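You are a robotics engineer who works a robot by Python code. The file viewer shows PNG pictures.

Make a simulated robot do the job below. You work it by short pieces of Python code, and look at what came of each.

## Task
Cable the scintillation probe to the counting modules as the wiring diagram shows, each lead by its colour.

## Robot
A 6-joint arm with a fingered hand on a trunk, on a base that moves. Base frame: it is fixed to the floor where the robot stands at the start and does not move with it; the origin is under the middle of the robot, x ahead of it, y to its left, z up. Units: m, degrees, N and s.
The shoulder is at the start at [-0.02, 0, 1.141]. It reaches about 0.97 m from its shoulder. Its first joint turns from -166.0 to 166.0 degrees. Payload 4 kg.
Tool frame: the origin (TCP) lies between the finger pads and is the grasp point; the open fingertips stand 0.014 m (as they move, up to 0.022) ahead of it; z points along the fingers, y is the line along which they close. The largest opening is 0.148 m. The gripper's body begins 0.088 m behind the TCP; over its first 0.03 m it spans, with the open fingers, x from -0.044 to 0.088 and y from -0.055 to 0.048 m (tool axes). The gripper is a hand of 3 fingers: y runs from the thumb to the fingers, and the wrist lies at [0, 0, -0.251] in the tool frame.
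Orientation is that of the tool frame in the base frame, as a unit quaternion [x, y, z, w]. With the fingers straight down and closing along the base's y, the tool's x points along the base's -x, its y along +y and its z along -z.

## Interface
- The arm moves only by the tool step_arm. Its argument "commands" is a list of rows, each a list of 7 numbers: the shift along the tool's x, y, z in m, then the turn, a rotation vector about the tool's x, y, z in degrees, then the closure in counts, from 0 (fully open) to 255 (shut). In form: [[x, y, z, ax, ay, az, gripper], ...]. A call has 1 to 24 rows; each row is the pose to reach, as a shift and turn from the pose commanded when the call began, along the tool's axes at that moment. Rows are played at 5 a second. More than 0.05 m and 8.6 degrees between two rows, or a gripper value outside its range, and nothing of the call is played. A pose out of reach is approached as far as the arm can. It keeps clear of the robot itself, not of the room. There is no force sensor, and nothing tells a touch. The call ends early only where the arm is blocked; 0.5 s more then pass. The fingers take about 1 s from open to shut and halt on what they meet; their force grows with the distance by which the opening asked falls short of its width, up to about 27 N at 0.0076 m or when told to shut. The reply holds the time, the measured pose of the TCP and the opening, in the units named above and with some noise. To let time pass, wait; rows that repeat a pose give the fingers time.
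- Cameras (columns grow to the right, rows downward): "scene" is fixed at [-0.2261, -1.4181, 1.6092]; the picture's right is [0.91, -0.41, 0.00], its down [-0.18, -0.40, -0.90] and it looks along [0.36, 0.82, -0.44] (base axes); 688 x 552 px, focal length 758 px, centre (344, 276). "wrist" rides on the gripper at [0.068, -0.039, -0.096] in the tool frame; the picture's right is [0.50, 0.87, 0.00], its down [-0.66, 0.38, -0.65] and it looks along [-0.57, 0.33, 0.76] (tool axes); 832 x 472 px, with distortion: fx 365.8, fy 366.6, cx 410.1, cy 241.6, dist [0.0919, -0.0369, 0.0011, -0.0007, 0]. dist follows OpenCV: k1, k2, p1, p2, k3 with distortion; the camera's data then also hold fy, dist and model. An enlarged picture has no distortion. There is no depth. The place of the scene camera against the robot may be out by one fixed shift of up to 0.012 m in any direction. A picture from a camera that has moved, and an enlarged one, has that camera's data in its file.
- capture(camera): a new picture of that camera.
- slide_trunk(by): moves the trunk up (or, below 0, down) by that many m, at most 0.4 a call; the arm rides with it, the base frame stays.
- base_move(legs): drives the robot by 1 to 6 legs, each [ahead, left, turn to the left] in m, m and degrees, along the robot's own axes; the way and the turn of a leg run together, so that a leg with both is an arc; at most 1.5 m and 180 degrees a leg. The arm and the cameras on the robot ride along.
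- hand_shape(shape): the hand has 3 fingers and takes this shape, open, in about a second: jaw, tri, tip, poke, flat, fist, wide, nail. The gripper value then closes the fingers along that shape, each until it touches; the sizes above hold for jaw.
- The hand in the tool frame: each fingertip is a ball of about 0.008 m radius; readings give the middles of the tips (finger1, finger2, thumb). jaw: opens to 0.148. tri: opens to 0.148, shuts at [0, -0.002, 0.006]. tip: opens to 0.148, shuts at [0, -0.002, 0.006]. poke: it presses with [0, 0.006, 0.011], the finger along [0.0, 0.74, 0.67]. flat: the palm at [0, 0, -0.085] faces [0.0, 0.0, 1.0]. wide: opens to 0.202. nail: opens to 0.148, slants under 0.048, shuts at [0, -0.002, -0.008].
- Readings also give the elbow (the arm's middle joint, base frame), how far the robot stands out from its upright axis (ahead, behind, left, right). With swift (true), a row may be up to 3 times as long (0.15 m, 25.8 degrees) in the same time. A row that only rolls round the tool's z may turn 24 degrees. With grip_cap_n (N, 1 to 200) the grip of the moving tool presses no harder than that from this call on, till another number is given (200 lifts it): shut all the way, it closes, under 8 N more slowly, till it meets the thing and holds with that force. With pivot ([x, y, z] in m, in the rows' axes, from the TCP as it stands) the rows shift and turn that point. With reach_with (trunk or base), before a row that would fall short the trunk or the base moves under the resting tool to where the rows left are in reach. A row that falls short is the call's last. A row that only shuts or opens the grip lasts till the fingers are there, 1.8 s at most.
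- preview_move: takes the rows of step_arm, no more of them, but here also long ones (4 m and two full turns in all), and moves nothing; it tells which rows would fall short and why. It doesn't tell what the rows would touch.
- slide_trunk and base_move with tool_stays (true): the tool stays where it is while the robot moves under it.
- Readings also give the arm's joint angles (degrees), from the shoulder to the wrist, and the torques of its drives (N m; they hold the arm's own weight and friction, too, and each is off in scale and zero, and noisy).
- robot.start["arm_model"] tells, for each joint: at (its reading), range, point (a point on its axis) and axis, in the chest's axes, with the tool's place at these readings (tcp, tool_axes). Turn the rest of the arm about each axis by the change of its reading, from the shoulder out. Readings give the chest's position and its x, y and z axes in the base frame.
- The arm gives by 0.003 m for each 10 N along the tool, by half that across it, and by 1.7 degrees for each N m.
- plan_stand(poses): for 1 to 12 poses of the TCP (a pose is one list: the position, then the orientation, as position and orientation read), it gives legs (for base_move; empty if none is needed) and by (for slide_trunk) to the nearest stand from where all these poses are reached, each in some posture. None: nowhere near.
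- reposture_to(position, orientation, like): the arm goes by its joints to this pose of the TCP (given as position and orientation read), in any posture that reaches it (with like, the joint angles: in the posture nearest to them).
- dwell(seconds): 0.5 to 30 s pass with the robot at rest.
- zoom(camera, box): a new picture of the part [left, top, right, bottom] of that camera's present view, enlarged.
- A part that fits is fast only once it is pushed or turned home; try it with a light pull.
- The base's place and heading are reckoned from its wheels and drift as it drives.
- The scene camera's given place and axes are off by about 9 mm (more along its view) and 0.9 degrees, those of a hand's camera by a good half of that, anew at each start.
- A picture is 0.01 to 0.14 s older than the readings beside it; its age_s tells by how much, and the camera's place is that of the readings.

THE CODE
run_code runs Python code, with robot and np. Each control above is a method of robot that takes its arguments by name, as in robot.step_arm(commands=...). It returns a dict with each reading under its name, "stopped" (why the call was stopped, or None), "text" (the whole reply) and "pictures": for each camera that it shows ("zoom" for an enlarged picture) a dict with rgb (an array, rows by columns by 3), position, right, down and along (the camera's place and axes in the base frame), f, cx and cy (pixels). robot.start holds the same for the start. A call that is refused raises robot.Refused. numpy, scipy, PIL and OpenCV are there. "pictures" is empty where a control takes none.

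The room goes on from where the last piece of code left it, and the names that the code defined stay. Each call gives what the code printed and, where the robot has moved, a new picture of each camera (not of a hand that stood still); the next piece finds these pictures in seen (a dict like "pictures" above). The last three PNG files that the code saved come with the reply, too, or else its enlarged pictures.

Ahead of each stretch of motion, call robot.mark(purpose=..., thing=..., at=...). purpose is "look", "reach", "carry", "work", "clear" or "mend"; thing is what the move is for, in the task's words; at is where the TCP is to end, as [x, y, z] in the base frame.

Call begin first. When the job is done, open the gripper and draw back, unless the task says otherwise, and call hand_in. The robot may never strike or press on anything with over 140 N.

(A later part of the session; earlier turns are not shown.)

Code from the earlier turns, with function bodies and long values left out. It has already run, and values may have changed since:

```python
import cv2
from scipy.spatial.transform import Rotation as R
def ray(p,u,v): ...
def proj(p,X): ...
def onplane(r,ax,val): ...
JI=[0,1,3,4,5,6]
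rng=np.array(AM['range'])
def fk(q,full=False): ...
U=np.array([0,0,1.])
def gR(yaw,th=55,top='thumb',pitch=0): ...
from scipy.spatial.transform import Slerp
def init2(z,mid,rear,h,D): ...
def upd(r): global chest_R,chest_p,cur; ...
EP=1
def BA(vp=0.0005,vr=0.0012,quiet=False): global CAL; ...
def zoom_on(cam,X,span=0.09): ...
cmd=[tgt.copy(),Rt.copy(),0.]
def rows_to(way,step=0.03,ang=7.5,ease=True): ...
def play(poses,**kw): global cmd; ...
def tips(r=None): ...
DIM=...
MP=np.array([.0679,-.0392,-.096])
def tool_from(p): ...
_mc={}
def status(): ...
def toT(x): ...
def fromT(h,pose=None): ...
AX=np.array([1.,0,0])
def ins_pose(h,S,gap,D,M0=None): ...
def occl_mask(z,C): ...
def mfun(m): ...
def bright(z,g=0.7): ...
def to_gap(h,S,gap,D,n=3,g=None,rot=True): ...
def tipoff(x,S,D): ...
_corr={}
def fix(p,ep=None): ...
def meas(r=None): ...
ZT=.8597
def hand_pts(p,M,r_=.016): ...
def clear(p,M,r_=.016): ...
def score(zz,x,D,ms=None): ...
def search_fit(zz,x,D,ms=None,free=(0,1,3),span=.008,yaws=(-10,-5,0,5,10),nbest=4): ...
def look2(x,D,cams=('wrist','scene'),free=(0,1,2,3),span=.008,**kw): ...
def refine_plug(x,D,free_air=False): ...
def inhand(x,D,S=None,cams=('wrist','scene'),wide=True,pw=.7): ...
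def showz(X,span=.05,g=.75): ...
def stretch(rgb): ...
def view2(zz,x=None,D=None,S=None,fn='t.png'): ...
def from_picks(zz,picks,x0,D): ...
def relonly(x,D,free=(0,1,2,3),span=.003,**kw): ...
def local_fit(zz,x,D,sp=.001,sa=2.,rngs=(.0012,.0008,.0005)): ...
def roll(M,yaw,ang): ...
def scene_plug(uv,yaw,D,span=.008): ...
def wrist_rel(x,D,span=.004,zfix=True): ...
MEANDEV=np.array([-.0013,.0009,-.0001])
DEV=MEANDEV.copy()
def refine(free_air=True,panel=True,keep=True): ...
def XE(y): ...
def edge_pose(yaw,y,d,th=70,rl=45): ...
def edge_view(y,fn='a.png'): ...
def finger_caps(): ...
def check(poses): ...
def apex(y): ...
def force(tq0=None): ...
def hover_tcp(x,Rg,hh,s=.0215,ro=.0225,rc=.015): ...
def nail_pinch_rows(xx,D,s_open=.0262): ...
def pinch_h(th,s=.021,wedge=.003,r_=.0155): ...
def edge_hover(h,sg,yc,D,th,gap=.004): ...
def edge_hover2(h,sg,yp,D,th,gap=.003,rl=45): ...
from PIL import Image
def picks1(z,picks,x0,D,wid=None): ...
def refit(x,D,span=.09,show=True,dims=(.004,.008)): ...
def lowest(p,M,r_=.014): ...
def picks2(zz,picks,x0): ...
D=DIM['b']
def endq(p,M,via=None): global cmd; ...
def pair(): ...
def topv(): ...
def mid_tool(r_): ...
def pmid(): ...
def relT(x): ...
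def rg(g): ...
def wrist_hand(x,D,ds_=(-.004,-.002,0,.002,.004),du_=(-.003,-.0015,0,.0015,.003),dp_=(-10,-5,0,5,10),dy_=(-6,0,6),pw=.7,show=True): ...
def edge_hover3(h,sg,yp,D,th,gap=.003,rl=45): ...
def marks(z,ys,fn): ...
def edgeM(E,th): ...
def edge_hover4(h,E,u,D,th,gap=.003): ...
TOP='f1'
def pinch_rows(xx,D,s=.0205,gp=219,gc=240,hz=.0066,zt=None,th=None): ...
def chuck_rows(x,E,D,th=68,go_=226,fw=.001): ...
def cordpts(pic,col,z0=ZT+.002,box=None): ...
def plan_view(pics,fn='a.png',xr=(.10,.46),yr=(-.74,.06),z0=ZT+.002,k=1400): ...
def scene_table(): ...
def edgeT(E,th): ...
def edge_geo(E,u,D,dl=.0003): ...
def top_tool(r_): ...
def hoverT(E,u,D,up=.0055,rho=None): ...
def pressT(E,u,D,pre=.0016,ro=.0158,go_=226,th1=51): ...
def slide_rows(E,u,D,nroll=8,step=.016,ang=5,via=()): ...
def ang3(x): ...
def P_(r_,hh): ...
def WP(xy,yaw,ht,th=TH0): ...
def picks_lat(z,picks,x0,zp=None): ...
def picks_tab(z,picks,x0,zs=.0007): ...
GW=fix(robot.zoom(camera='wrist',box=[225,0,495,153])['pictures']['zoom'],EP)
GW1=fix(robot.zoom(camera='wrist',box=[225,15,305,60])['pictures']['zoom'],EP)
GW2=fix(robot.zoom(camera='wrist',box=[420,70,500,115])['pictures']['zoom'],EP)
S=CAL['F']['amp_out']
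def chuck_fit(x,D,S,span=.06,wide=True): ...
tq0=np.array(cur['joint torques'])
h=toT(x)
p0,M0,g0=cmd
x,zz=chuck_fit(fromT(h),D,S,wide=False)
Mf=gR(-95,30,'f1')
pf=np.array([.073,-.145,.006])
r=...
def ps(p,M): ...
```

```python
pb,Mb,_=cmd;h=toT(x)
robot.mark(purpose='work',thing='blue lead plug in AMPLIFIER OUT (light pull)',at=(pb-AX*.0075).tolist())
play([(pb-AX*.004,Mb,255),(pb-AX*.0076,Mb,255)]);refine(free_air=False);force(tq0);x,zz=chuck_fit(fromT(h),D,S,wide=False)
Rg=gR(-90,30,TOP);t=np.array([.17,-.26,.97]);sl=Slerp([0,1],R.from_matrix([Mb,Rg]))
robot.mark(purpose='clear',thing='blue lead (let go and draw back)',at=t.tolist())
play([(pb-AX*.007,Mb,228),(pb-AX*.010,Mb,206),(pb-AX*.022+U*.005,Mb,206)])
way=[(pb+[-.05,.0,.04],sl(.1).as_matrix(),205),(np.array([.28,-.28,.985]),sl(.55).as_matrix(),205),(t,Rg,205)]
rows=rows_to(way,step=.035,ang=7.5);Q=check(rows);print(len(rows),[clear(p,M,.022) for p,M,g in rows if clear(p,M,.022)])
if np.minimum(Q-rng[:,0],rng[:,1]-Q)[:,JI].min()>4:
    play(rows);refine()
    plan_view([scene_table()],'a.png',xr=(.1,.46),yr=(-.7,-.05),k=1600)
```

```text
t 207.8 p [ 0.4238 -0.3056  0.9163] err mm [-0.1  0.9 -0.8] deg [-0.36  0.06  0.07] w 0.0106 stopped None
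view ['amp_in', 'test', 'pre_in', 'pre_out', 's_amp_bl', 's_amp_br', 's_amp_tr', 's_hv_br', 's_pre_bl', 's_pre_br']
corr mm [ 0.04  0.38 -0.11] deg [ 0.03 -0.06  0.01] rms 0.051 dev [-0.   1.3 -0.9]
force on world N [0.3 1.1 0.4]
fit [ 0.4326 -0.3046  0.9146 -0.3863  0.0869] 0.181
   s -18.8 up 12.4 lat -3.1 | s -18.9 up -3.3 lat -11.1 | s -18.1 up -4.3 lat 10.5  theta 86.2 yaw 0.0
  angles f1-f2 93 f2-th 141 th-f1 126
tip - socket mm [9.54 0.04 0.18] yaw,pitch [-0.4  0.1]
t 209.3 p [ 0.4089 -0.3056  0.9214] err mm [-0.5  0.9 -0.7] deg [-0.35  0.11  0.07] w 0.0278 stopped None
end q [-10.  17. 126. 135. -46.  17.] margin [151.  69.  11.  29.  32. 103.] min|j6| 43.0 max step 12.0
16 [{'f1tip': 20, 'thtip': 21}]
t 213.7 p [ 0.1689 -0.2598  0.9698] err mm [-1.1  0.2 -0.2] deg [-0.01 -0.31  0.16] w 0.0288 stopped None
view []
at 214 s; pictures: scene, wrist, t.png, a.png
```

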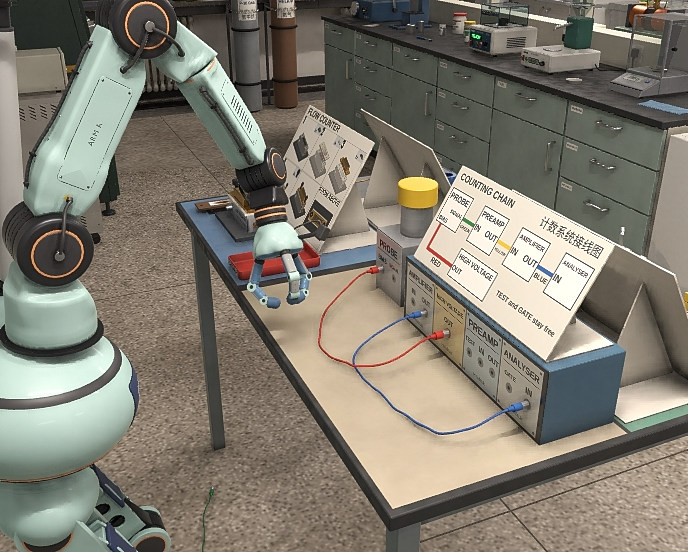

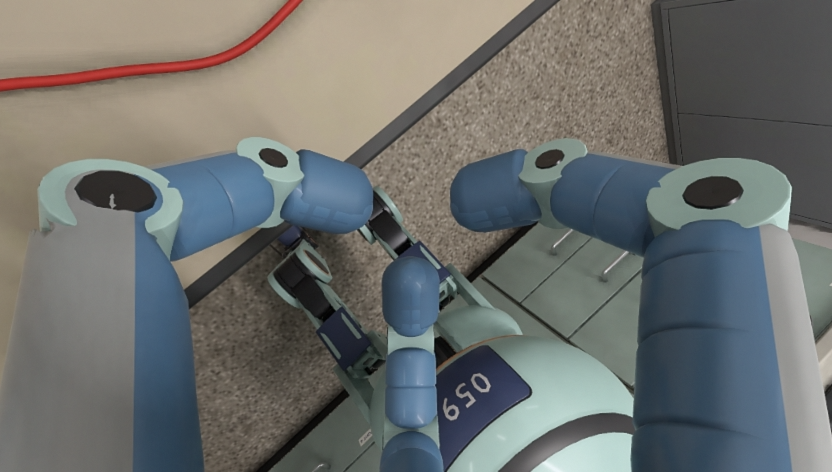

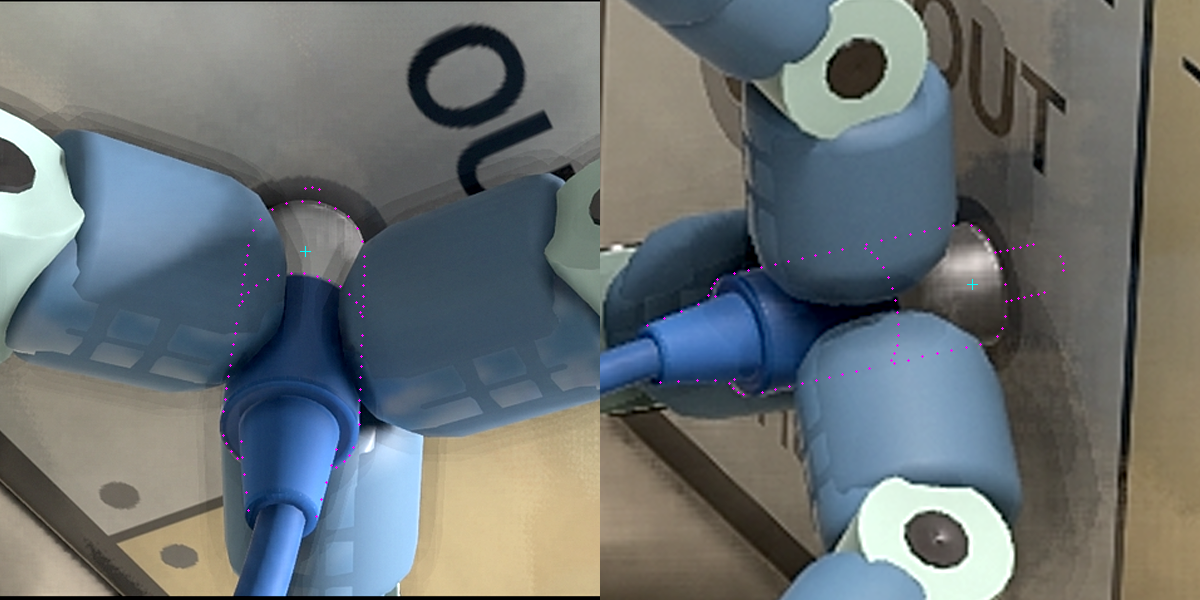

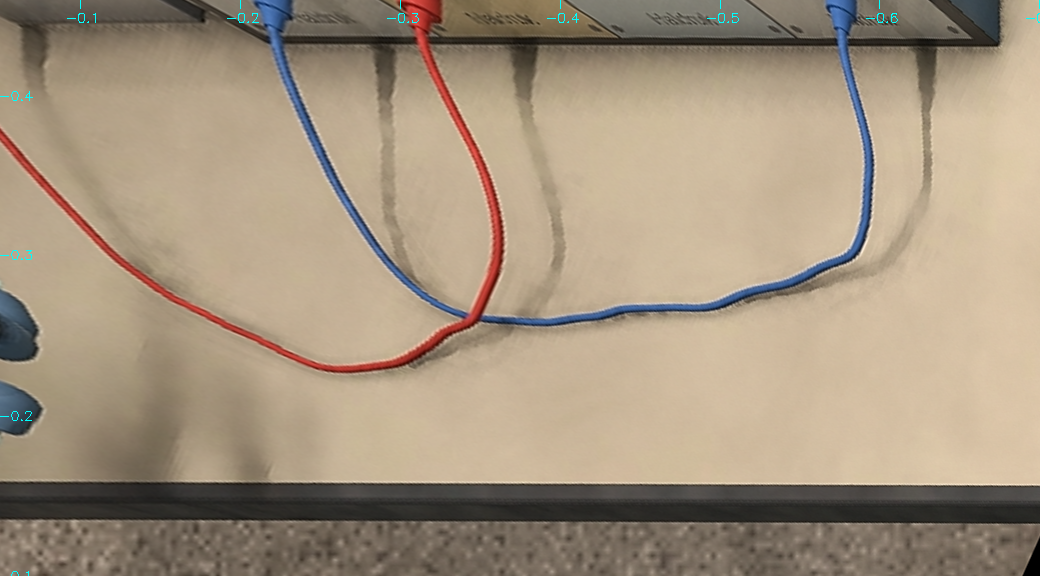

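```python
wb=fix(robot.capture(camera='wrist')['pictures']['wrist'],EP)
print('cabinet behind',np.round([onplane(ray(wb,u,v),2,0) for u,v in[(535,224),(478,270),(343,392),(258,468)]],3))
print('grey cabinet',np.round([onplane(ray(wb,u,v),2,0) for u,v in[(653,3),(657,80),(664,158)]],3))
gN=init2(GW1,(174,292),(410,253),.0061,D) if False else None
A_=onplane(ray(GW1,175,292),2,.0061);B_=onplane(ray(GW1,408,254),2,.0061);print('N tip',A_,'boot',B_,np.linalg.norm(A_-B_),np.degrees(np.arctan2(*(A_-B_)[[1,0]])))
A2=onplane(ray(GW2,1347-832,304),2,.0061);B2=onplane(ray(GW2,1228-832,219),2,.0061);print('F tip',A2,'boot',B2,np.linalg.norm(A2-B2),np.degrees(np.arctan2(*(A2-B2)[[1,0]])))
print('cord',np.round([onplane(ray(GW,u,v),2,.002) for u,v in[(180,114),(240,82),(310,68),(400,77),(470,118),(560,168),(650,210),(715,270)]],3))
print('wheels',np.round([onplane(ray(wb,u,v),2,.05) for u,v in[(372,200),(280,240),(305,262)]],3))
z1=fix(robot.zoom(camera='scene',box=[170,100,460,332])['pictures']['zoom'],EP);Image.fromarray(z1['rgb']).resize((1376,1104),Image.LANCZOS).save('a.png')
z2=fix(robot.zoom(camera='scene',box=[20,400,230,552])['pictures']['zoom'],EP);Image.fromarray(z2['rgb']).save('b.png')
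z3=fix(robot.zoom(camera='scene',box=[330,140,445,232])['pictures']['zoom'],EP);Image.fromarray(z3['rgb']).save('t.png')
```

```text
cabinet behind [[-0.862 -0.843  0.   ]
 [-0.839 -0.529  0.   ]
 [-0.831  0.183  0.   ]
 [-0.819  0.571  0.   ]]
grey cabinet [[-0.423 -1.606  0.   ]
 [-0.711 -1.581  0.   ]
 [-1.098 -1.563  0.   ]]
N tip [ 0.0777 -0.1745  0.0061] boot [ 0.0643 -0.13    0.0061] 0.04645433858437264 -73.26681408250279
F tip [0.1291 0.4219 0.0061] boot [0.1113 0.3786 0.0061] 0.04688082938921575 67.59861270985357
cord [[ 0.053 -0.092  0.002]
 [ 0.026 -0.049  0.002]
 [ 0.008  0.001  0.002]
 [ 0.003  0.071  0.002]
 [ 0.022  0.13   0.002]
 [ 0.047  0.213  0.002]
 [ 0.068  0.304  0.002]
 [ 0.11   0.38   0.002]]
wheels [[-0.264 -0.353  0.05 ]
 [-0.175 -0.076  0.05 ]
 [-0.278 -0.079  0.05 ]]
at 214 s; pictures: a.png, b.png, t.png
```

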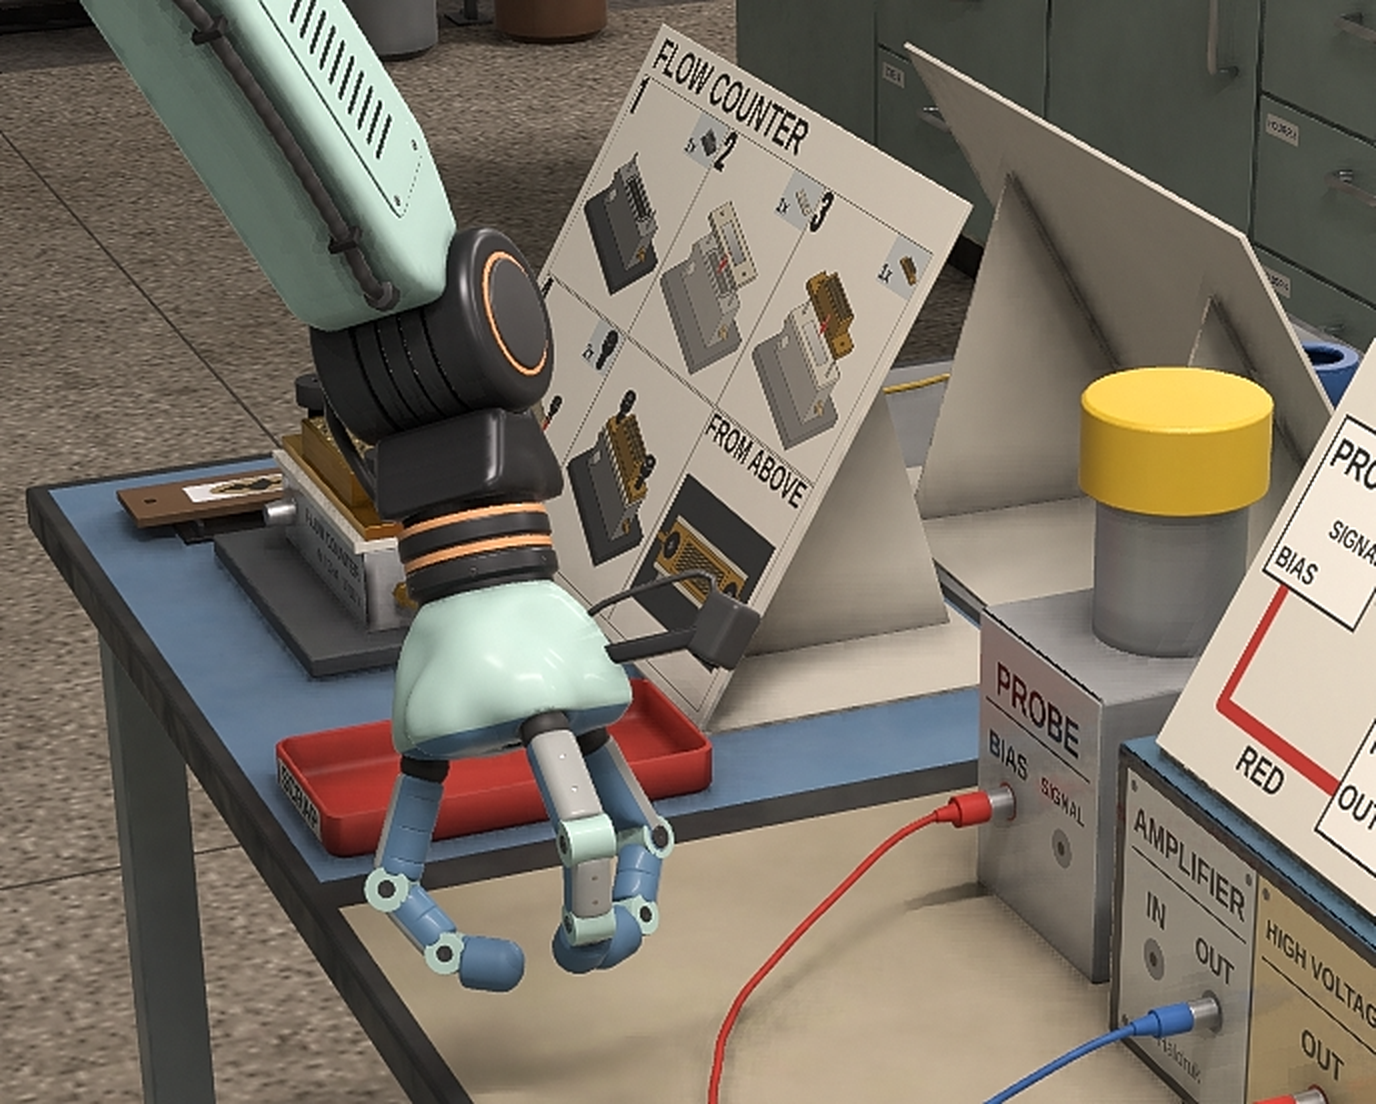

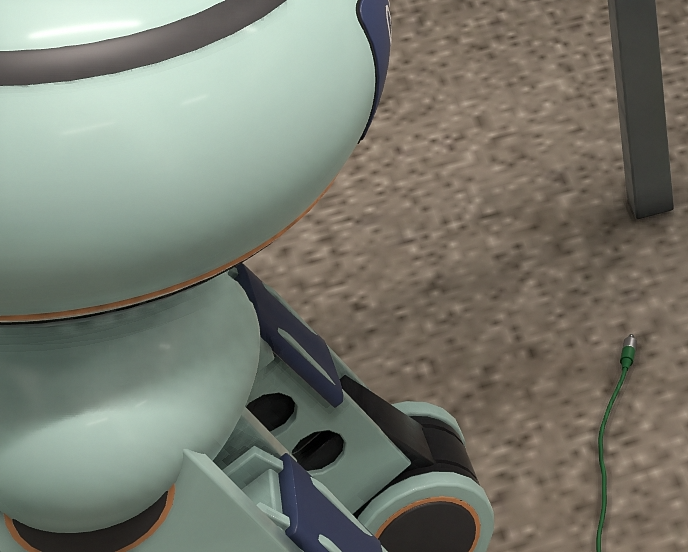

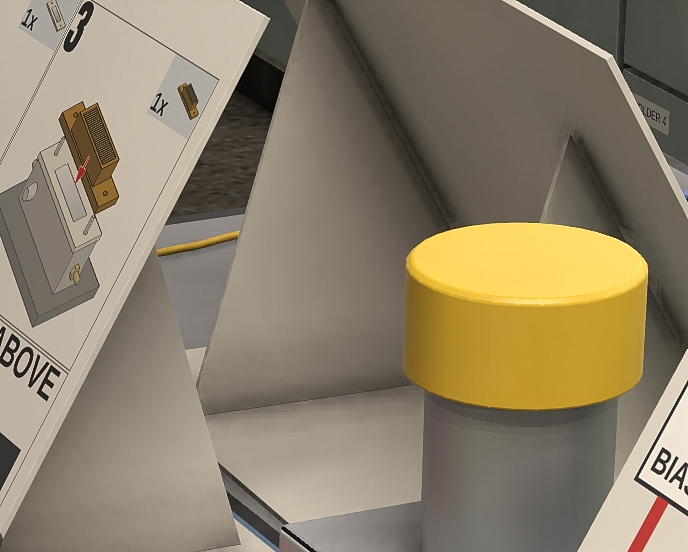

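```python
robot.mark(purpose='mend',thing='green lead on the floor (lower the trunk to reach it)',at=cmd[0].tolist())
r=robot.slide_trunk(by=-.15,tool_stays=True);upd(r);print(r['text'])
```

```text
clock: 216.4
position: [0.1688, -0.2603, 0.9723]
orientation: [0.836, -0.483, 0.132, 0.223]
grip_width: 0.0288
shape: nail
fingertips: [[0.0187, 0.0118, -0.0081], [-0.0195, 0.0108, -0.0075], [-0.0003, -0.022, -0.0093]]
joint angles: [-10.9, -1.2, 0.0, 114.5, 144.8, -65.8, -1.6]
joint torques: [0.53, -8.92, 0.08, -7.21, -0.53, -0.2, -0.01]
elbow: [-0.131, -0.1959, 1.3521]
trunk travel left (down, up): [-0.139, 0.178]
robot x, y, heading: [-0.1962, -0.2011, -0.4]
stands out: [0.463, 0.316, 0.35, 0.26]
chest position: [-0.2643, -0.2015, 0.9975]
chest axes: [[0.9799, -0.0043, -0.1993], [0.0043, 1.0, 0.0], [0.1993, -0.0009, 0.9799]]
at 216 s; pictures: scene, wrist
```

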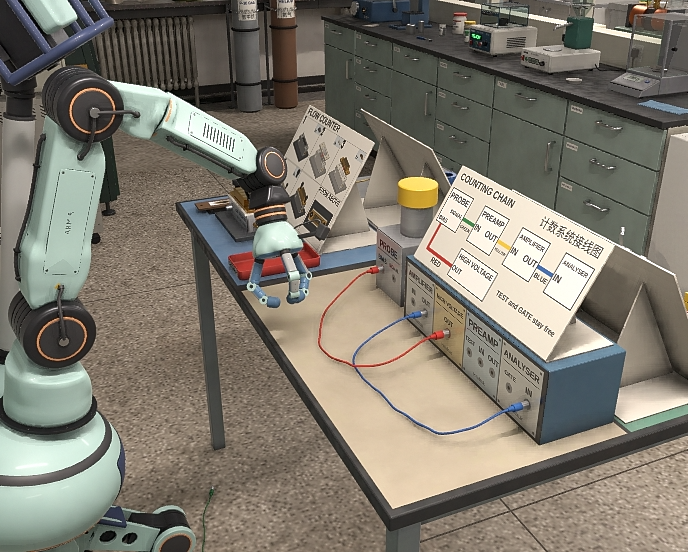

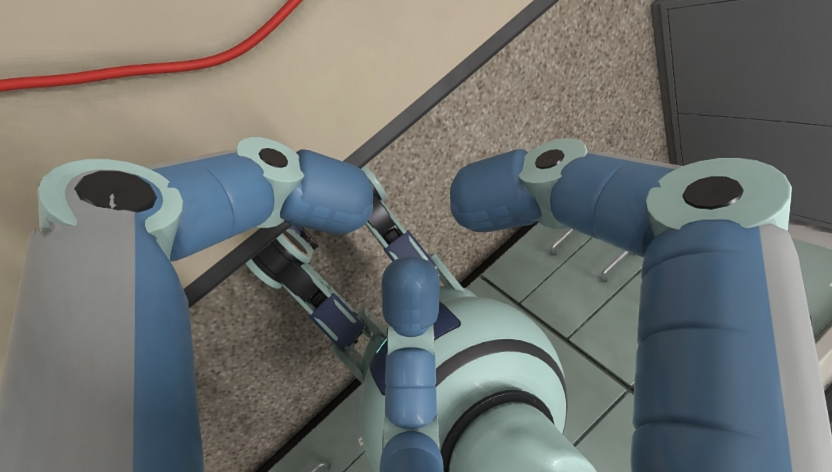

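```python
for z_ in(.3,.2,.15,.1,.07,.04,.02,.005):
    print(z_,'vert',ps([.073,-.145,z_],gR(-73,0,'f1')),'| th30',ps([.073,-.145,z_],gR(-73,30,'f1')))
p0,R0,_=cmd
for tp,M in(([.073,-.145,.005],gR(-73,30,'f1')),([.073,-.145,.1],gR(-73,30,'f1')),([.073,-.145,.005],gR(-73,0,'f1')),([-.2,-.6,.005],gR(-73,20,'f1'))):
    tp=np.array(tp);rows=[np.r_[R0.T@(p-p0),np.degrees(R.from_matrix(R0.T@M).as_rotvec()),205].tolist() for p in(np.r_[tp[:2],.6],tp)]
    print(tp,robot.preview_move(commands=rows)['text'])
```

```text
0.3 vert legs: [] by: 0.0 | th30 legs: [] by: 0.0
0.2 vert legs: [] by: -0.1 | th30 legs: [] by: -0.1
0.15 vert legs: [] by: -0.1 | th30 legs: [] by: -0.1
0.1 vert legs: [] by: -0.1 | th30 legs: None by: None
0.07 vert legs: None by: None | th30 legs: None by: None
0.04 vert legs: None by: None | th30 legs: None by: None
0.02 vert legs: None by: None | th30 legs: None by: None
0.005 vert legs: None by: None | th30 legs: None by: None
[ 0.073 -0.145  0.005] would fall short: row 2 (row 2: joint 2 at its end (1 is at the shoulder); short by 0.161 m and 0.0 degrees; no clear posture reaches the last pose from here; with reach_with the robot looks for a place from which the rows are in reach)
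fingertips at the last pose, as now bent (base frame): [[0.078, -0.16, 0.023], [0.051, -0.137, 0.006], [0.087, -0.126, 0.008]]
[ 0.073 -0.145  0.1  ] would fall short: row 2 (row 2: joint 2 at its end (1 is at the shoulder); short by 0.066 m and 0.0 degrees; no clear posture reaches the last pose from here; with reach_with the robot looks for a place from which the rows are in reach)
fingertips at the last pose, as now bent (base frame): [[0.078, -0.159, 0.118], [0.051, -0.137, 0.101], [0.087, -0.126, 0.103]]
[ 0.073 -0.145  0.005] would fall short: row 2 (row 2: the arm can't take that pose from this posture; short by 0.134 m and 0.0 degrees; no clear posture reaches the last pose from here; with reach_with the robot looks for a place from which the rows are in reach)
fingertips at the last pose, as now bent (base frame): [[0.08, -0.166, 0.013], [0.051, -0.14, 0.013], [0.088, -0.129, 0.014]]
[-0.2   -0.6    0.005] would fall short: row 1, 2 (row 1: joint 3 at its end (1 is at the shoulder); short by 0.398 m and 13.0 degrees; no clear posture reaches the last pose from here; with reach_with the robot looks for a place from which the rows are in reach)
fingertips at the last pose, as now bent (base frame): [[-0.194, -0.617, 0.02], [-0.222, -0.593, 0.009], [-0.185, -0.582, 0.01]]
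at 216 s; pictures: scene, wrist
```

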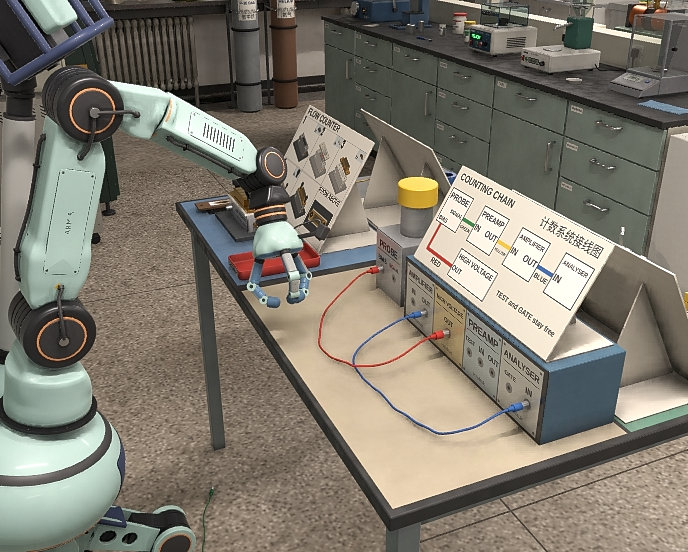

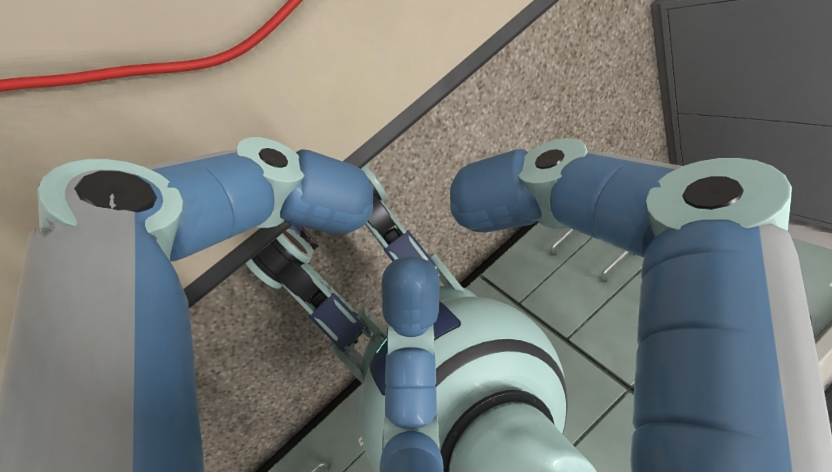

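```python
r=robot.slide_trunk(by=-.139,tool_stays=True);upd(r);print(r['text'])
_mc.pop(cur['clock'],None);print(meas()[0]-cmd[0])
```

```text
clock: 219.1
position: [0.1697, -0.2599, 0.9708]
orientation: [0.836, -0.483, 0.132, 0.223]
grip_width: 0.0288
shape: nail
fingertips: [[0.0187, 0.0118, -0.0081], [-0.0195, 0.0108, -0.0075], [-0.0003, -0.022, -0.0093]]
joint angles: [-13.6, -13.6, 0.0, 102.2, 147.4, -85.9, -12.0]
joint torques: [0.31, -7.23, 0.03, -8.29, -0.53, -0.15, -0.02]
elbow: [-0.1662, -0.215, 1.2263]
trunk travel left (down, up): [0.0, 0.317]
robot x, y, heading: [-0.1962, -0.2011, -0.4]
stands out: [0.464, 0.307, 0.35, 0.26]
chest position: [-0.2379, -0.2024, 0.8578]
chest axes: [[0.9702, -0.0042, -0.2421], [0.0043, 1.0, 0.0], [0.2421, -0.001, 0.9702]]
[-0.001   0.0008  0.0004]
at 219 s; pictures: scene, wrist
```

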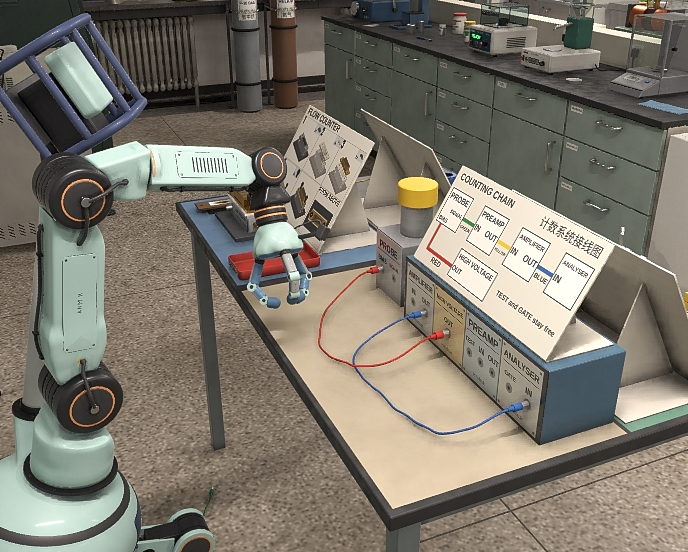

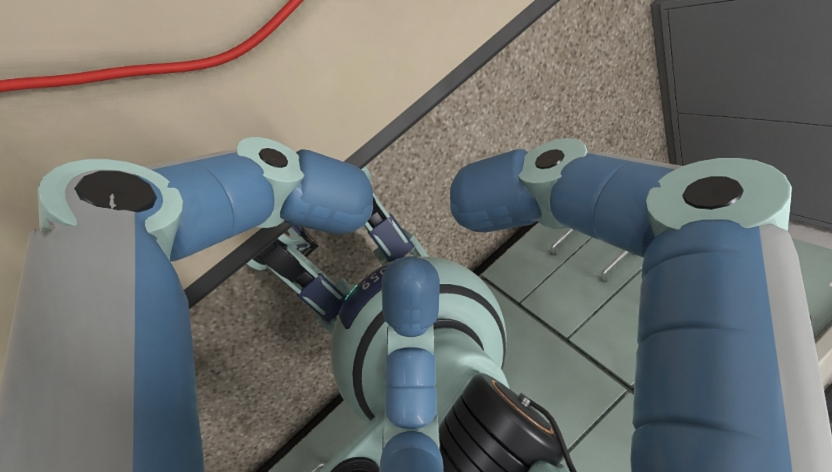

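```python
from scipy.optimize import minimize
# lowest wrist by the model
for j1 in(0,-20,-40):
    best=min(((fk(np.array([j1,118,0,j4,0,0,0.]),True)[2][4],j4) for j4 in range(2,90,2)),key=lambda t:t[0][2]);print(j1,best)
import re
def pv(tp,M,via=None):
    p0,R0,_=cmd;tp=np.array(tp);W=(via or [(np.r_[tp[:2]+[.03,0],.6],M)])+[(tp,M)]
    rows=[np.r_[R0.T@(p-p0),np.degrees(R.from_matrix(R0.T@Mm).as_rotvec()),205].tolist() for p,Mm in W]
    return robot.preview_move(commands=rows)['text'].split('\n')[0][:230]
for th in(30,20,10,0):
    M=gR(-73,th,'f1')
    for wx,wy in((.05,-.2),(.1,-.2),(.15,-.2),(.036,-.025)):
        tp=np.array([wx,wy,0])+M[:,2]*.251;tp[2]=.009-(M@mid_tool(.015))[2]
        print(th,(wx,wy),np.round(tp,3),pv(tp,M))
```

```text
0 (array([ 0.0456, -0.2036,  0.224 ]), 54)
-20 (array([ 0.0114, -0.0712,  0.2298]), 56)
-40 (array([-0.0627,  0.0378,  0.246 ]), 58)
30 (0.05, -0.2) [ 0.087 -0.32   0.005] would fall short: row 2 (row 2: the arm would meet the robot's body; short by 0.093 m and 0.0 degrees; no clear posture reaches the last pose from here; with reach_with the robot looks for a place from which the rows are in reach)
30 (0.1, -0.2) [ 0.137 -0.32   0.005] would fall short: row 2 (row 2: joint 2 at its end (1 is at the shoulder); short by 0.005 m and 0.0 degrees; no clear posture reaches the last pose from here; with reach_with the robot looks for a place from which the rows are in 
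30 (0.15, -0.2) [ 0.187 -0.32   0.005] would fall short: row 2 (row 2: joint 2 at its end (1 is at the shoulder); short by 0.018 m and 0.0 degrees; no clear posture reaches the last pose from here; with reach_with the robot looks for a place from which the rows are in 
30 (0.036, -0.025) [ 0.073 -0.145  0.005] would fall short: row 2 (row 2: the arm would meet the robot's body; short by 0.096 m and 0.0 degrees; no clear posture reaches the last pose from here; with reach_with the robot looks for a place from which the rows are in reach)
20 (0.05, -0.2) [ 0.075 -0.282  0.004] would fall short: row 2 (row 2: the arm would meet the robot's body; short by 0.094 m and 0.0 degrees; no clear posture reaches the last pose from here; with reach_with the robot looks for a place from which the rows are in reach)
20 (0.1, -0.2) [ 0.125 -0.282  0.004] would fall short: row 2 (row 2: the arm would meet the robot's body; short by 0.065 m and 0.0 degrees; no clear posture reaches the last pose from here; with reach_with the robot looks for a place from which the rows are in reach)
20 (0.15, -0.2) [ 0.175 -0.282  0.004] every row is in reach
20 (0.036, -0.025) [ 0.061 -0.107  0.004] would fall short: row 2 (row 2: the arm would meet the robot's body; short by 0.095 m and 0.0 degrees; no clear posture reaches the last pose from here; with reach_with the robot looks for a place from which the rows are in reach)
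10 (0.05, -0.2) [ 0.063 -0.242  0.002] would fall short: row 2 (row 2: the arm would meet the robot's body; short by 0.094 m and 0.0 degrees; no clear posture reaches the last pose from here; with reach_with the robot looks for a place from which the rows are in reach)
10 (0.1, -0.2) [ 0.113 -0.242  0.002] would fall short: row 2 (row 2: the arm would meet the robot's body; short by 0.081 m and 0.0 degrees; no clear posture reaches the last pose from here; with reach_with the robot looks for a place from which the rows are in reach)
10 (0.15, -0.2) [ 0.163 -0.242  0.002] every row is in reach
10 (0.036, -0.025) [ 0.049 -0.067  0.002] would fall short: row 2 (row 2: the arm would meet the robot's body; short by 0.093 m and 0.0 degrees; no clear posture reaches the last pose from here; with reach_with the robot looks for a place from which the rows are in reach)
0 (0.05, -0.2) [ 0.05 -0.2   0.  ] would fall short: row 1, 2 (row 1: joint 4 at its end (1 is at the shoulder); short by 0.034 m and 5.0 degrees; no clear posture reaches the last pose from here; with reach_with the robot looks for a place from which the rows are 
0 (0.1, -0.2) [ 0.1 -0.2  0. ] would fall short: row 1, 2 (row 1: joint 4 at its end (1 is at the shoulder); short by 0.057 m and 7.0 degrees; no clear posture reaches the last pose from here; with reach_with the robot looks for a place from which the rows are 
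0 (0.15, -0.2) [ 0.15 -0.2   0.  ] would fall short: row 1, 2 (row 1: joint 4 at its end (1 is at the shoulder); short by 0.069 m and 8.0 degrees; another posture of the arm reaches the last pose; with reach_with the robot looks for a place from which the rows are 
0 (0.036, -0.025) [ 0.036 -0.025  0.   ] would fall short: row 2 (row 2: the arm would meet the robot's body; short by 0.083 m and 0.0 degrees; no clear posture reaches the last pose from here; with reach_with the robot looks for a place from which the rows are in reach)
at 219 s; pictures: scene, wrist
```

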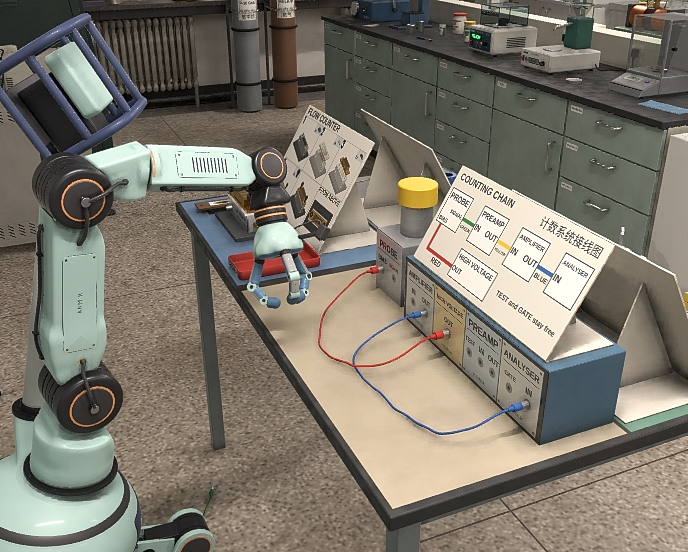

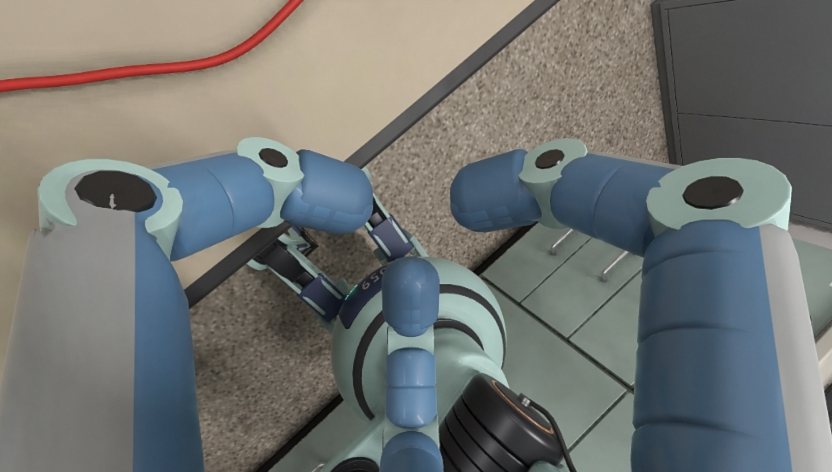

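```python
def short(s):
    if s.startswith('every'):return 'ok  '
    m=re.search(r'short by ([0-9.]+)',s);k='B' if 'body' in s else 'J' if 'joint 2' in s else '?'
    return k+'%3d'%(float(m.group(1))*1e3)
for yw,th in((-73,26),(-73,23),(-55,24)):
    M=gR(yw,th,'f1');print('yaw',yw,'theta',th)
    for wy in(-.12,-.16,-.20,-.24):
        o=[]
        for wx in(.10,.115,.13,.145,.16):
            tp=np.array([wx,wy,0])+M[:,2]*.251;tp[2]=.006-(M@mid_tool(.015))[2]
            o.append(short(pv(tp,M,[(np.r_[tp[:2]+[.06,0],.6],M),(np.r_[tp[:2]+[.04,0],.15],M)])))
        print('  ',wy,o)
```

```text
yaw -73 theta 26
   -0.12 ['B 30', 'J  7', 'J 11', 'J 16', 'J 23']
   -0.16 ['B 22', 'J  4', 'J  8', 'J 13', 'J 19']
   -0.2 ['ok  ', 'J  3', 'J  7', 'J 12', 'J 18']
   -0.24 ['ok  ', 'J  4', 'J  8', 'J 13', 'J 19']
yaw -73 theta 23
   -0.12 ['B 41', 'ok  ', 'J  6', 'J 11', 'J 17']
   -0.16 ['B 38', 'ok  ', 'J  3', 'J  8', 'J 13']
   -0.2 ['B 12', 'ok  ', 'ok  ', 'J  7', 'J 12']
   -0.24 ['ok  ', 'ok  ', 'J  3', 'J  8', 'J 13']
yaw -55 theta 24
   -0.12 ['ok  ', 'J  3', 'J  8', 'J 13', 'J 19']
   -0.16 ['ok  ', 'ok  ', 'J  5', 'J  9', 'J 15']
   -0.2 ['ok  ', 'ok  ', 'J  4', 'J  8', 'J 14']
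   -0.24 ['ok  ', 'ok  ', 'J  5', 'J  9', 'J 15']
at 219 s; pictures: scene, wrist
```

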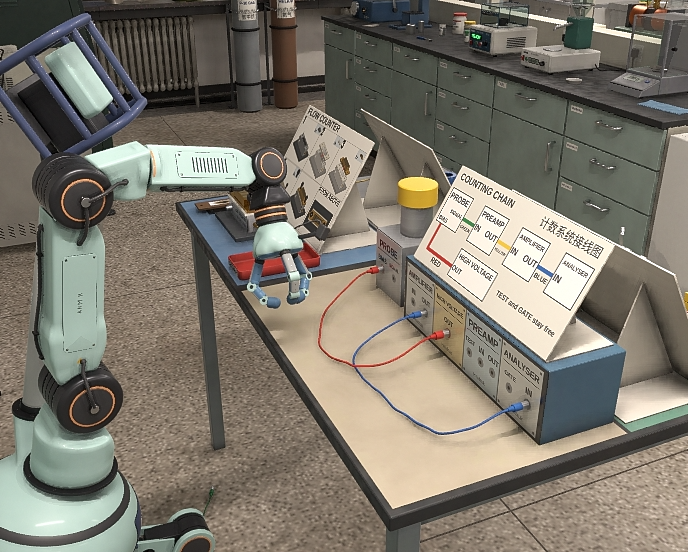

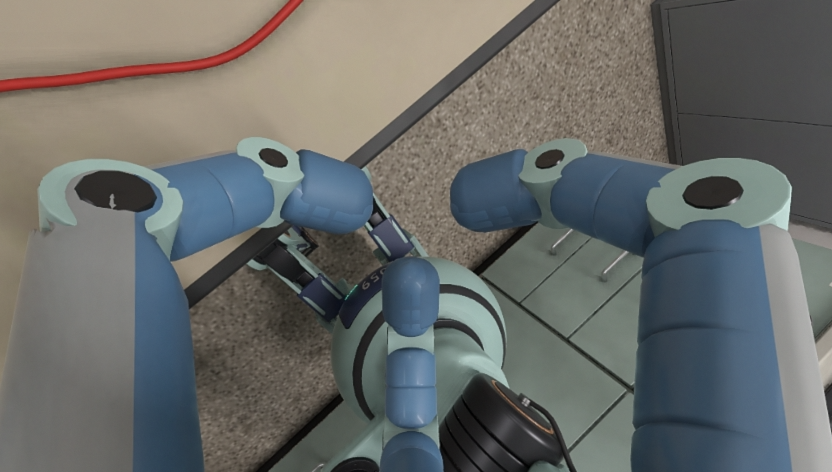

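```python
for yw,th in((-73,23),(-55,23),(-40,23)):
    M=gR(yw,th,'f1');print('yaw',yw,'theta',th)
    for wy in(-.20,-.23,-.26,-.29):
        o=[]
        for wx in(.06,.075,.09,.105):
            tp=np.array([wx,wy,0])+M[:,2]*.251;tp[2]=.000-(M@mid_tool(.015))[2]
            o.append(short(pv(tp,M,[(np.r_[tp[:2]+[.08,0],.6],M),(np.r_[tp[:2]+[.05,0],.15],M)])))
        print('  ',wy,o)
```

```text
yaw -73 theta 23
   -0.2 ['B 90', 'B 78', 'B 44', 'ok  ']
   -0.23 ['B 82', 'B 62', 'B  6', 'J  3']
   -0.26 ['B 67', 'B 19', 'ok  ', 'J  4']
   -0.29 ['B  4', 'ok  ', 'J  4', 'J  7']
yaw -55 theta 23
   -0.2 ['B 62', 'B 13', 'ok  ', 'ok  ']
   -0.23 ['B 30', 'ok  ', 'ok  ', 'J  3']
   -0.26 ['ok  ', 'ok  ', 'ok  ', 'J  5']
   -0.29 ['ok  ', 'ok  ', 'J  4', 'J  7']
yaw -40 theta 23
   -0.2 ['B  8', 'ok  ', 'ok  ', 'ok  ']
   -0.23 ['ok  ', 'ok  ', 'ok  ', 'J  3']
   -0.26 ['ok  ', 'ok  ', 'ok  ', 'J  4']
   -0.29 ['ok  ', 'ok  ', 'J  4', 'J  7']
at 219 s; pictures: scene, wrist
```

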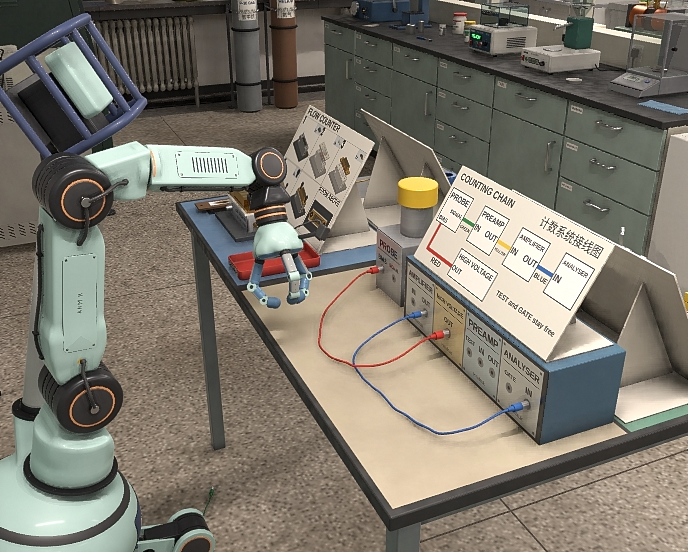

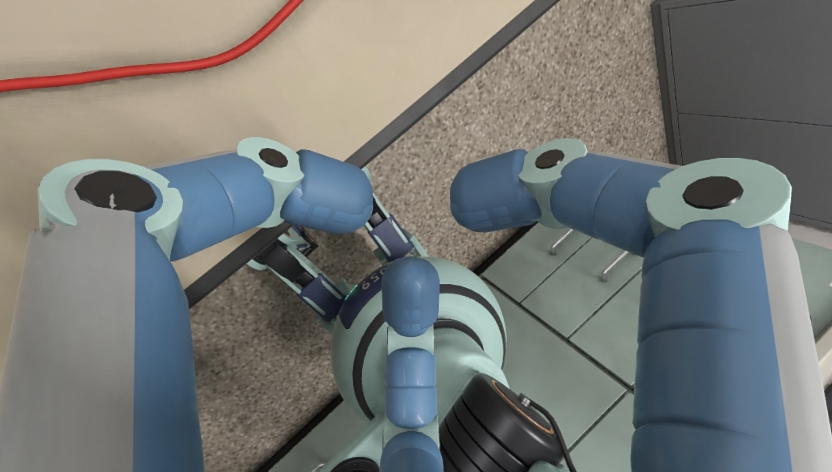

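```python
def epT(ep=None):
    e=CAL['e'].get(EP if ep is None else ep,np.zeros(3));return R.from_rotvec([0,0,e[2]]).as_matrix(),np.r_[e[:2],0]
def meas(r=None):
    k=cur['clock']
    if k not in _mc:_mc[k]=tool_from(robot.capture(camera='wrist')['pictures']['wrist'])
    p,M=_mc[k];Qe,te=epT();p=Qe@p+te;M=Qe@M;c=_corr.get(k)
    if c is None:return p,M
    Q=R.from_rotvec(c[3:]).as_matrix();cp=p+M@MP
    return cp+c[:3]+Q@(p-cp),Q@M
def set_ep(e):
    Q0,t0=epT();CAL['e'][EP]=np.array(e,float);Q1,t1=epT()
    cmd[0]=Q1@(Q0.T@(cmd[0]-t0))+t1;cmd[1]=Q1@Q0.T@cmd[1];_corr.pop(cur['clock'],None)
def resync():
    _corr.pop(cur['clock'],None);_mc.pop(cur['clock'],None);p,M=meas();Qe,te=epT();p2=Qe@np.array(cur['position'])+te
    cmd[0]=.65*p+.35*p2-DEV;cmd[1]=M
def drive(target,arc=True,**kw):
    global EP
    bx,by,bh=cur['robot x, y, heading'];d=R.from_euler('z',-bh,degrees=True).apply([target[0]-bx,target[1]-by,0])[:2];th=np.radians(target[2]-bh)
    if abs(th)>1e-3:
        V=np.array([[np.sin(th),-(1-np.cos(th))],[1-np.cos(th),np.sin(th)]])/th;d=np.linalg.solve(V,d)
    legs=[[float(d[0]),float(d[1]),float(np.degrees(th))]];print(legs)
    r=robot.base_move(legs=legs,**kw);upd(r);e=CAL['e'].get(EP,np.zeros(3)).copy();EP+=1;CAL['e'][EP]=e;resync()
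    print('stopped',r['stopped'],'base',r['robot x, y, heading'],'tcp',cmd[0],'q',r['joint angles'],'t',r['clock']);return r
robot.mark(purpose='mend',thing='green lead on the floor (stand to reach it)',at=[.11,-.107,.97])
r=drive((-.220,.063,-18))
```

```text
[[-0.06597755605901201, 0.25791031906934986, -17.6]]
stopped None base [-0.2237, 0.0528, -17.8] tcp [ 0.1134 -0.1085  0.9701] q [-13.6, -13.5, 0.0, 102.2, 147.4, -85.9, -12.0] t 222.1
at 222 s; pictures: scene, wrist
```

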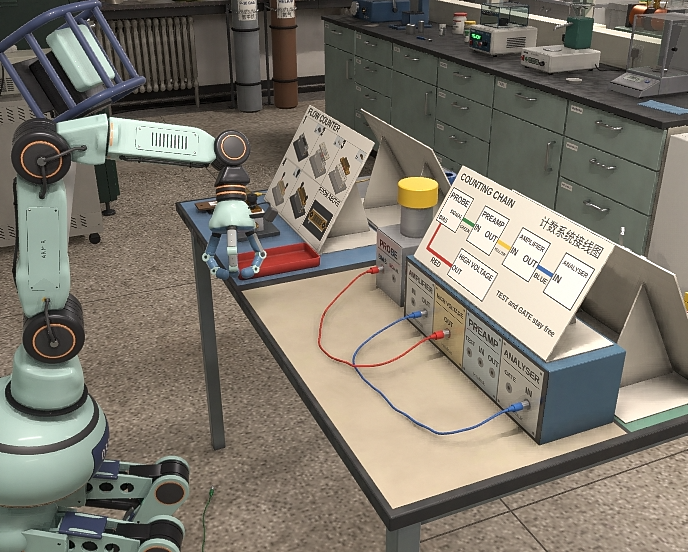

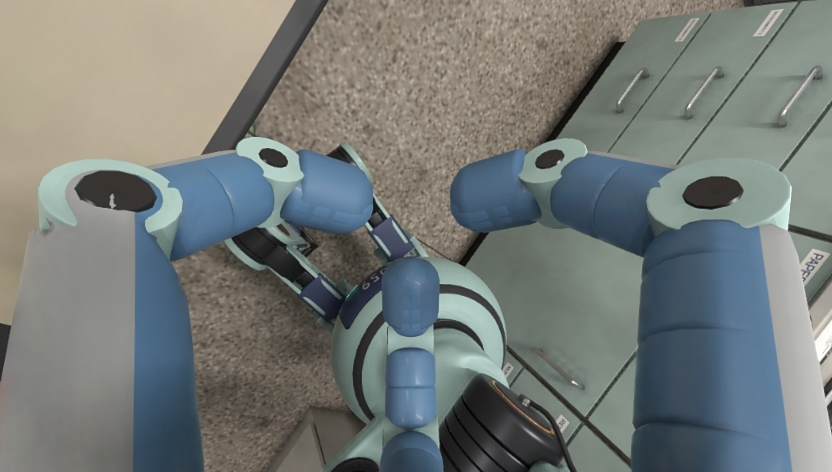

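```python
s_=robot.capture(camera='scene')['pictures']['scene'];w_=robot.capture(camera='wrist')['pictures']['wrist']
Image.fromarray(cv2.resize(s_['rgb'],None,fx=1.6,fy=1.6,interpolation=cv2.INTER_CUBIC)).save('a.png');Image.fromarray(w_['rgb']).save('b.png')
print(robot.start['arm_model'])
```

```text
{'at': [78.98, 6.92, 0.0, 101.31, 6.92, 70.63, -171.22], 'range': [[-164.0, 164.0], [-84.0, 118.0], [0.0, 0.0], [2.0, 147.0], [-164.0, 164.0], [-115.0, 115.0], [-172.0, 172.0]], 'point': [[0.03, 0.0, -0.1675], [0.03, 0.0, 0.0], [0.0326, -0.0133, 0.1115], [0.0458, -0.0813, 0.3671], [0.0682, -0.1961, 0.3686], [0.1109, -0.4152, 0.2951], [0.119, -0.4152, 0.2256]], 'axis': [[0.0, 0.0, -1.0], [0.9815, 0.1912, 0.0], [0.0, 0.0, 0.0], [0.9815, 0.1912, 0.0], [0.1816, -0.9323, -0.3128], [0.9816, 0.1528, 0.1145], [0.1158, 0.0, -0.9933]], 'slides': [False, False, False, False, False, False, False], 'tcp': [0.1399, -0.4152, 0.0461], 'tool_axes': [[-0.9933, -0.0001, -0.1158], [-0.0001, 1.0, 0.0], [0.1158, 0.0, -0.9933]]}
at 222 s; pictures: a.png, b.png
```

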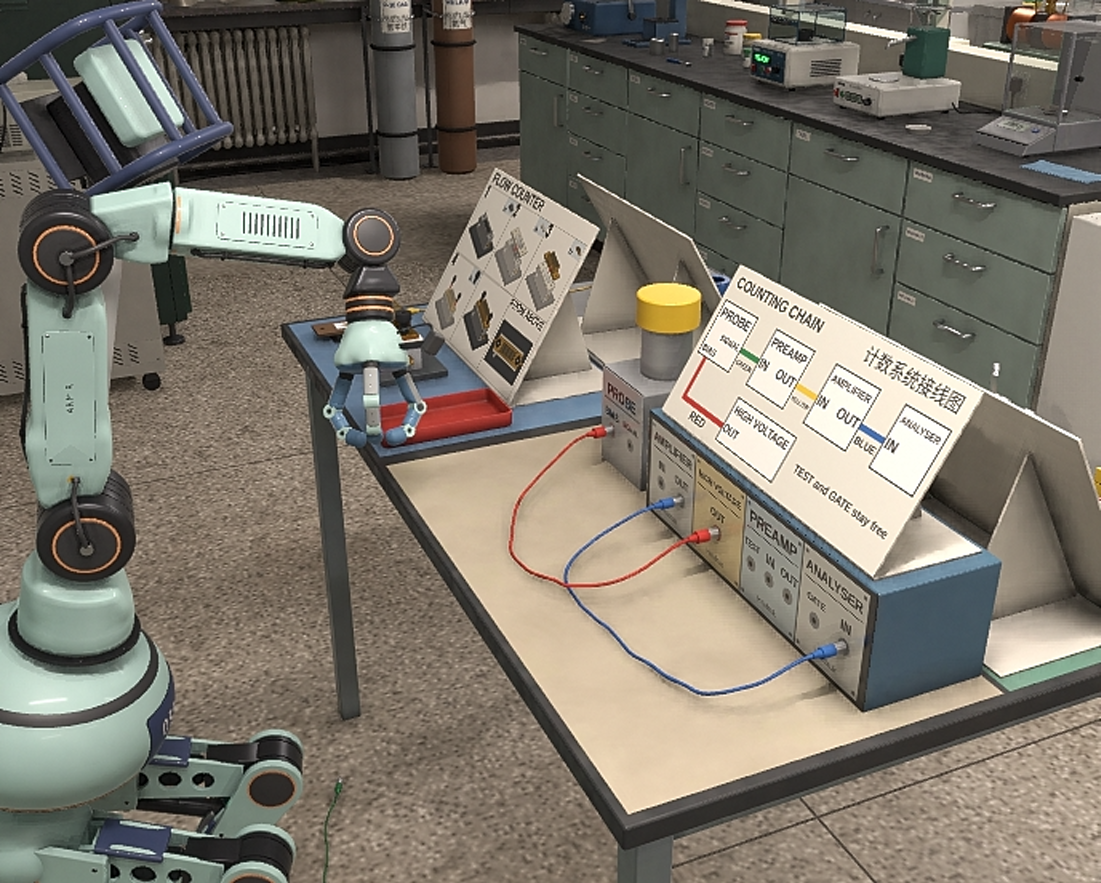

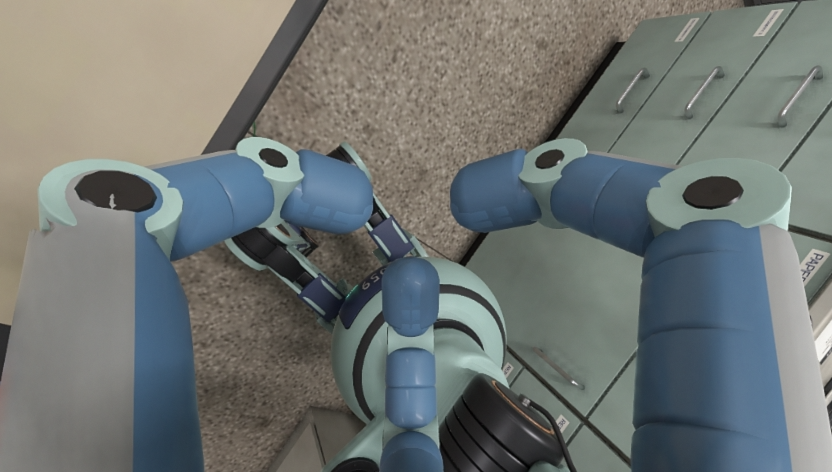

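```python
D=DIM['b']
wb=fix(robot.capture(camera='wrist')['pictures']['wrist'],EP);im=cv2.resize(wb['rgb'][:260,100:480],None,fx=3,fy=3,interpolation=cv2.INTER_CUBIC)
for yy in np.arange(-.4,.4,.01):
    for dx,dz in((0,0),(.012,0),(0,-.025)):
        X=np.array([XE(yy)+dx,yy,ZT+dz])
        if (X-wb['position'])@wb['along']<.03:continue
        u=(proj(wb,X)[0]-[100,0])*3+1
        if np.abs(u).max()<2000:cv2.circle(im,(int(u[0]),int(u[1])),2,(255,0,255),-1)
Image.fromarray(im).save('a.png')
z=zoom_on('scene',tips().mean(0),.16);im=z['rgb'].copy()
for t in tips():
    u=proj(z,t)[0];cv2.drawMarker(im,(int(u[0]),int(u[1])),(255,0,255),0,10)
Image.fromarray(im).save('b.png')
xg=np.array([.0751,-.1659,.0061,-73,0])
for th in(20,22,23,24,26):
    Mg=gR(-73,th,'f1');tp=hover_tcp(xg,Mg,.0068,s=.023,ro=.015)-U*ZT
    print(th,tp,pv(tp,Mg,[(np.array([.03,-.33,.85]),Mg),(np.array([.04,-.28,.5]),Mg)]))
```

```text
20 [ 0.0726 -0.1543  0.0015] would fall short: row 1, 2, 3 (row 1: joint 4 at its end (1 is at the shoulder); short by 0.09 m and 13.0 degrees; another posture of the arm reaches the last pose; with reach_with the robot looks for a place from which the rows a
22 [ 0.0726 -0.1545  0.0018] would fall short: row 1, 2, 3 (row 1: joint 4 at its end (1 is at the shoulder); short by 0.088 m and 12.0 degrees; another posture of the arm reaches the last pose; with reach_with the robot looks for a place from which the rows 
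23 [ 0.0727 -0.1546  0.002 ] would fall short: row 1, 2, 3 (row 1: joint 4 at its end (1 is at the shoulder); short by 0.079 m and 11.0 degrees; another posture of the arm reaches the last pose; with reach_with the robot looks for a place from which the rows 
24 [ 0.0727 -0.1547  0.0022] would fall short: row 1, 2 (row 1: joint 4 at its end (1 is at the shoulder); short by 0.078 m and 11.0 degrees; another posture of the arm reaches the last pose; with reach_with the robot looks for a place from which the rows are
26 [ 0.0727 -0.1548  0.0025] would fall short: row 1, 2 (row 1: joint 4 at its end (1 is at the shoulder); short by 0.067 m and 9.0 degrees; another posture of the arm reaches the last pose; with reach_with the robot looks for a place from which the rows are
at 222 s; pictures: scene, wrist, a.png, b.png
```

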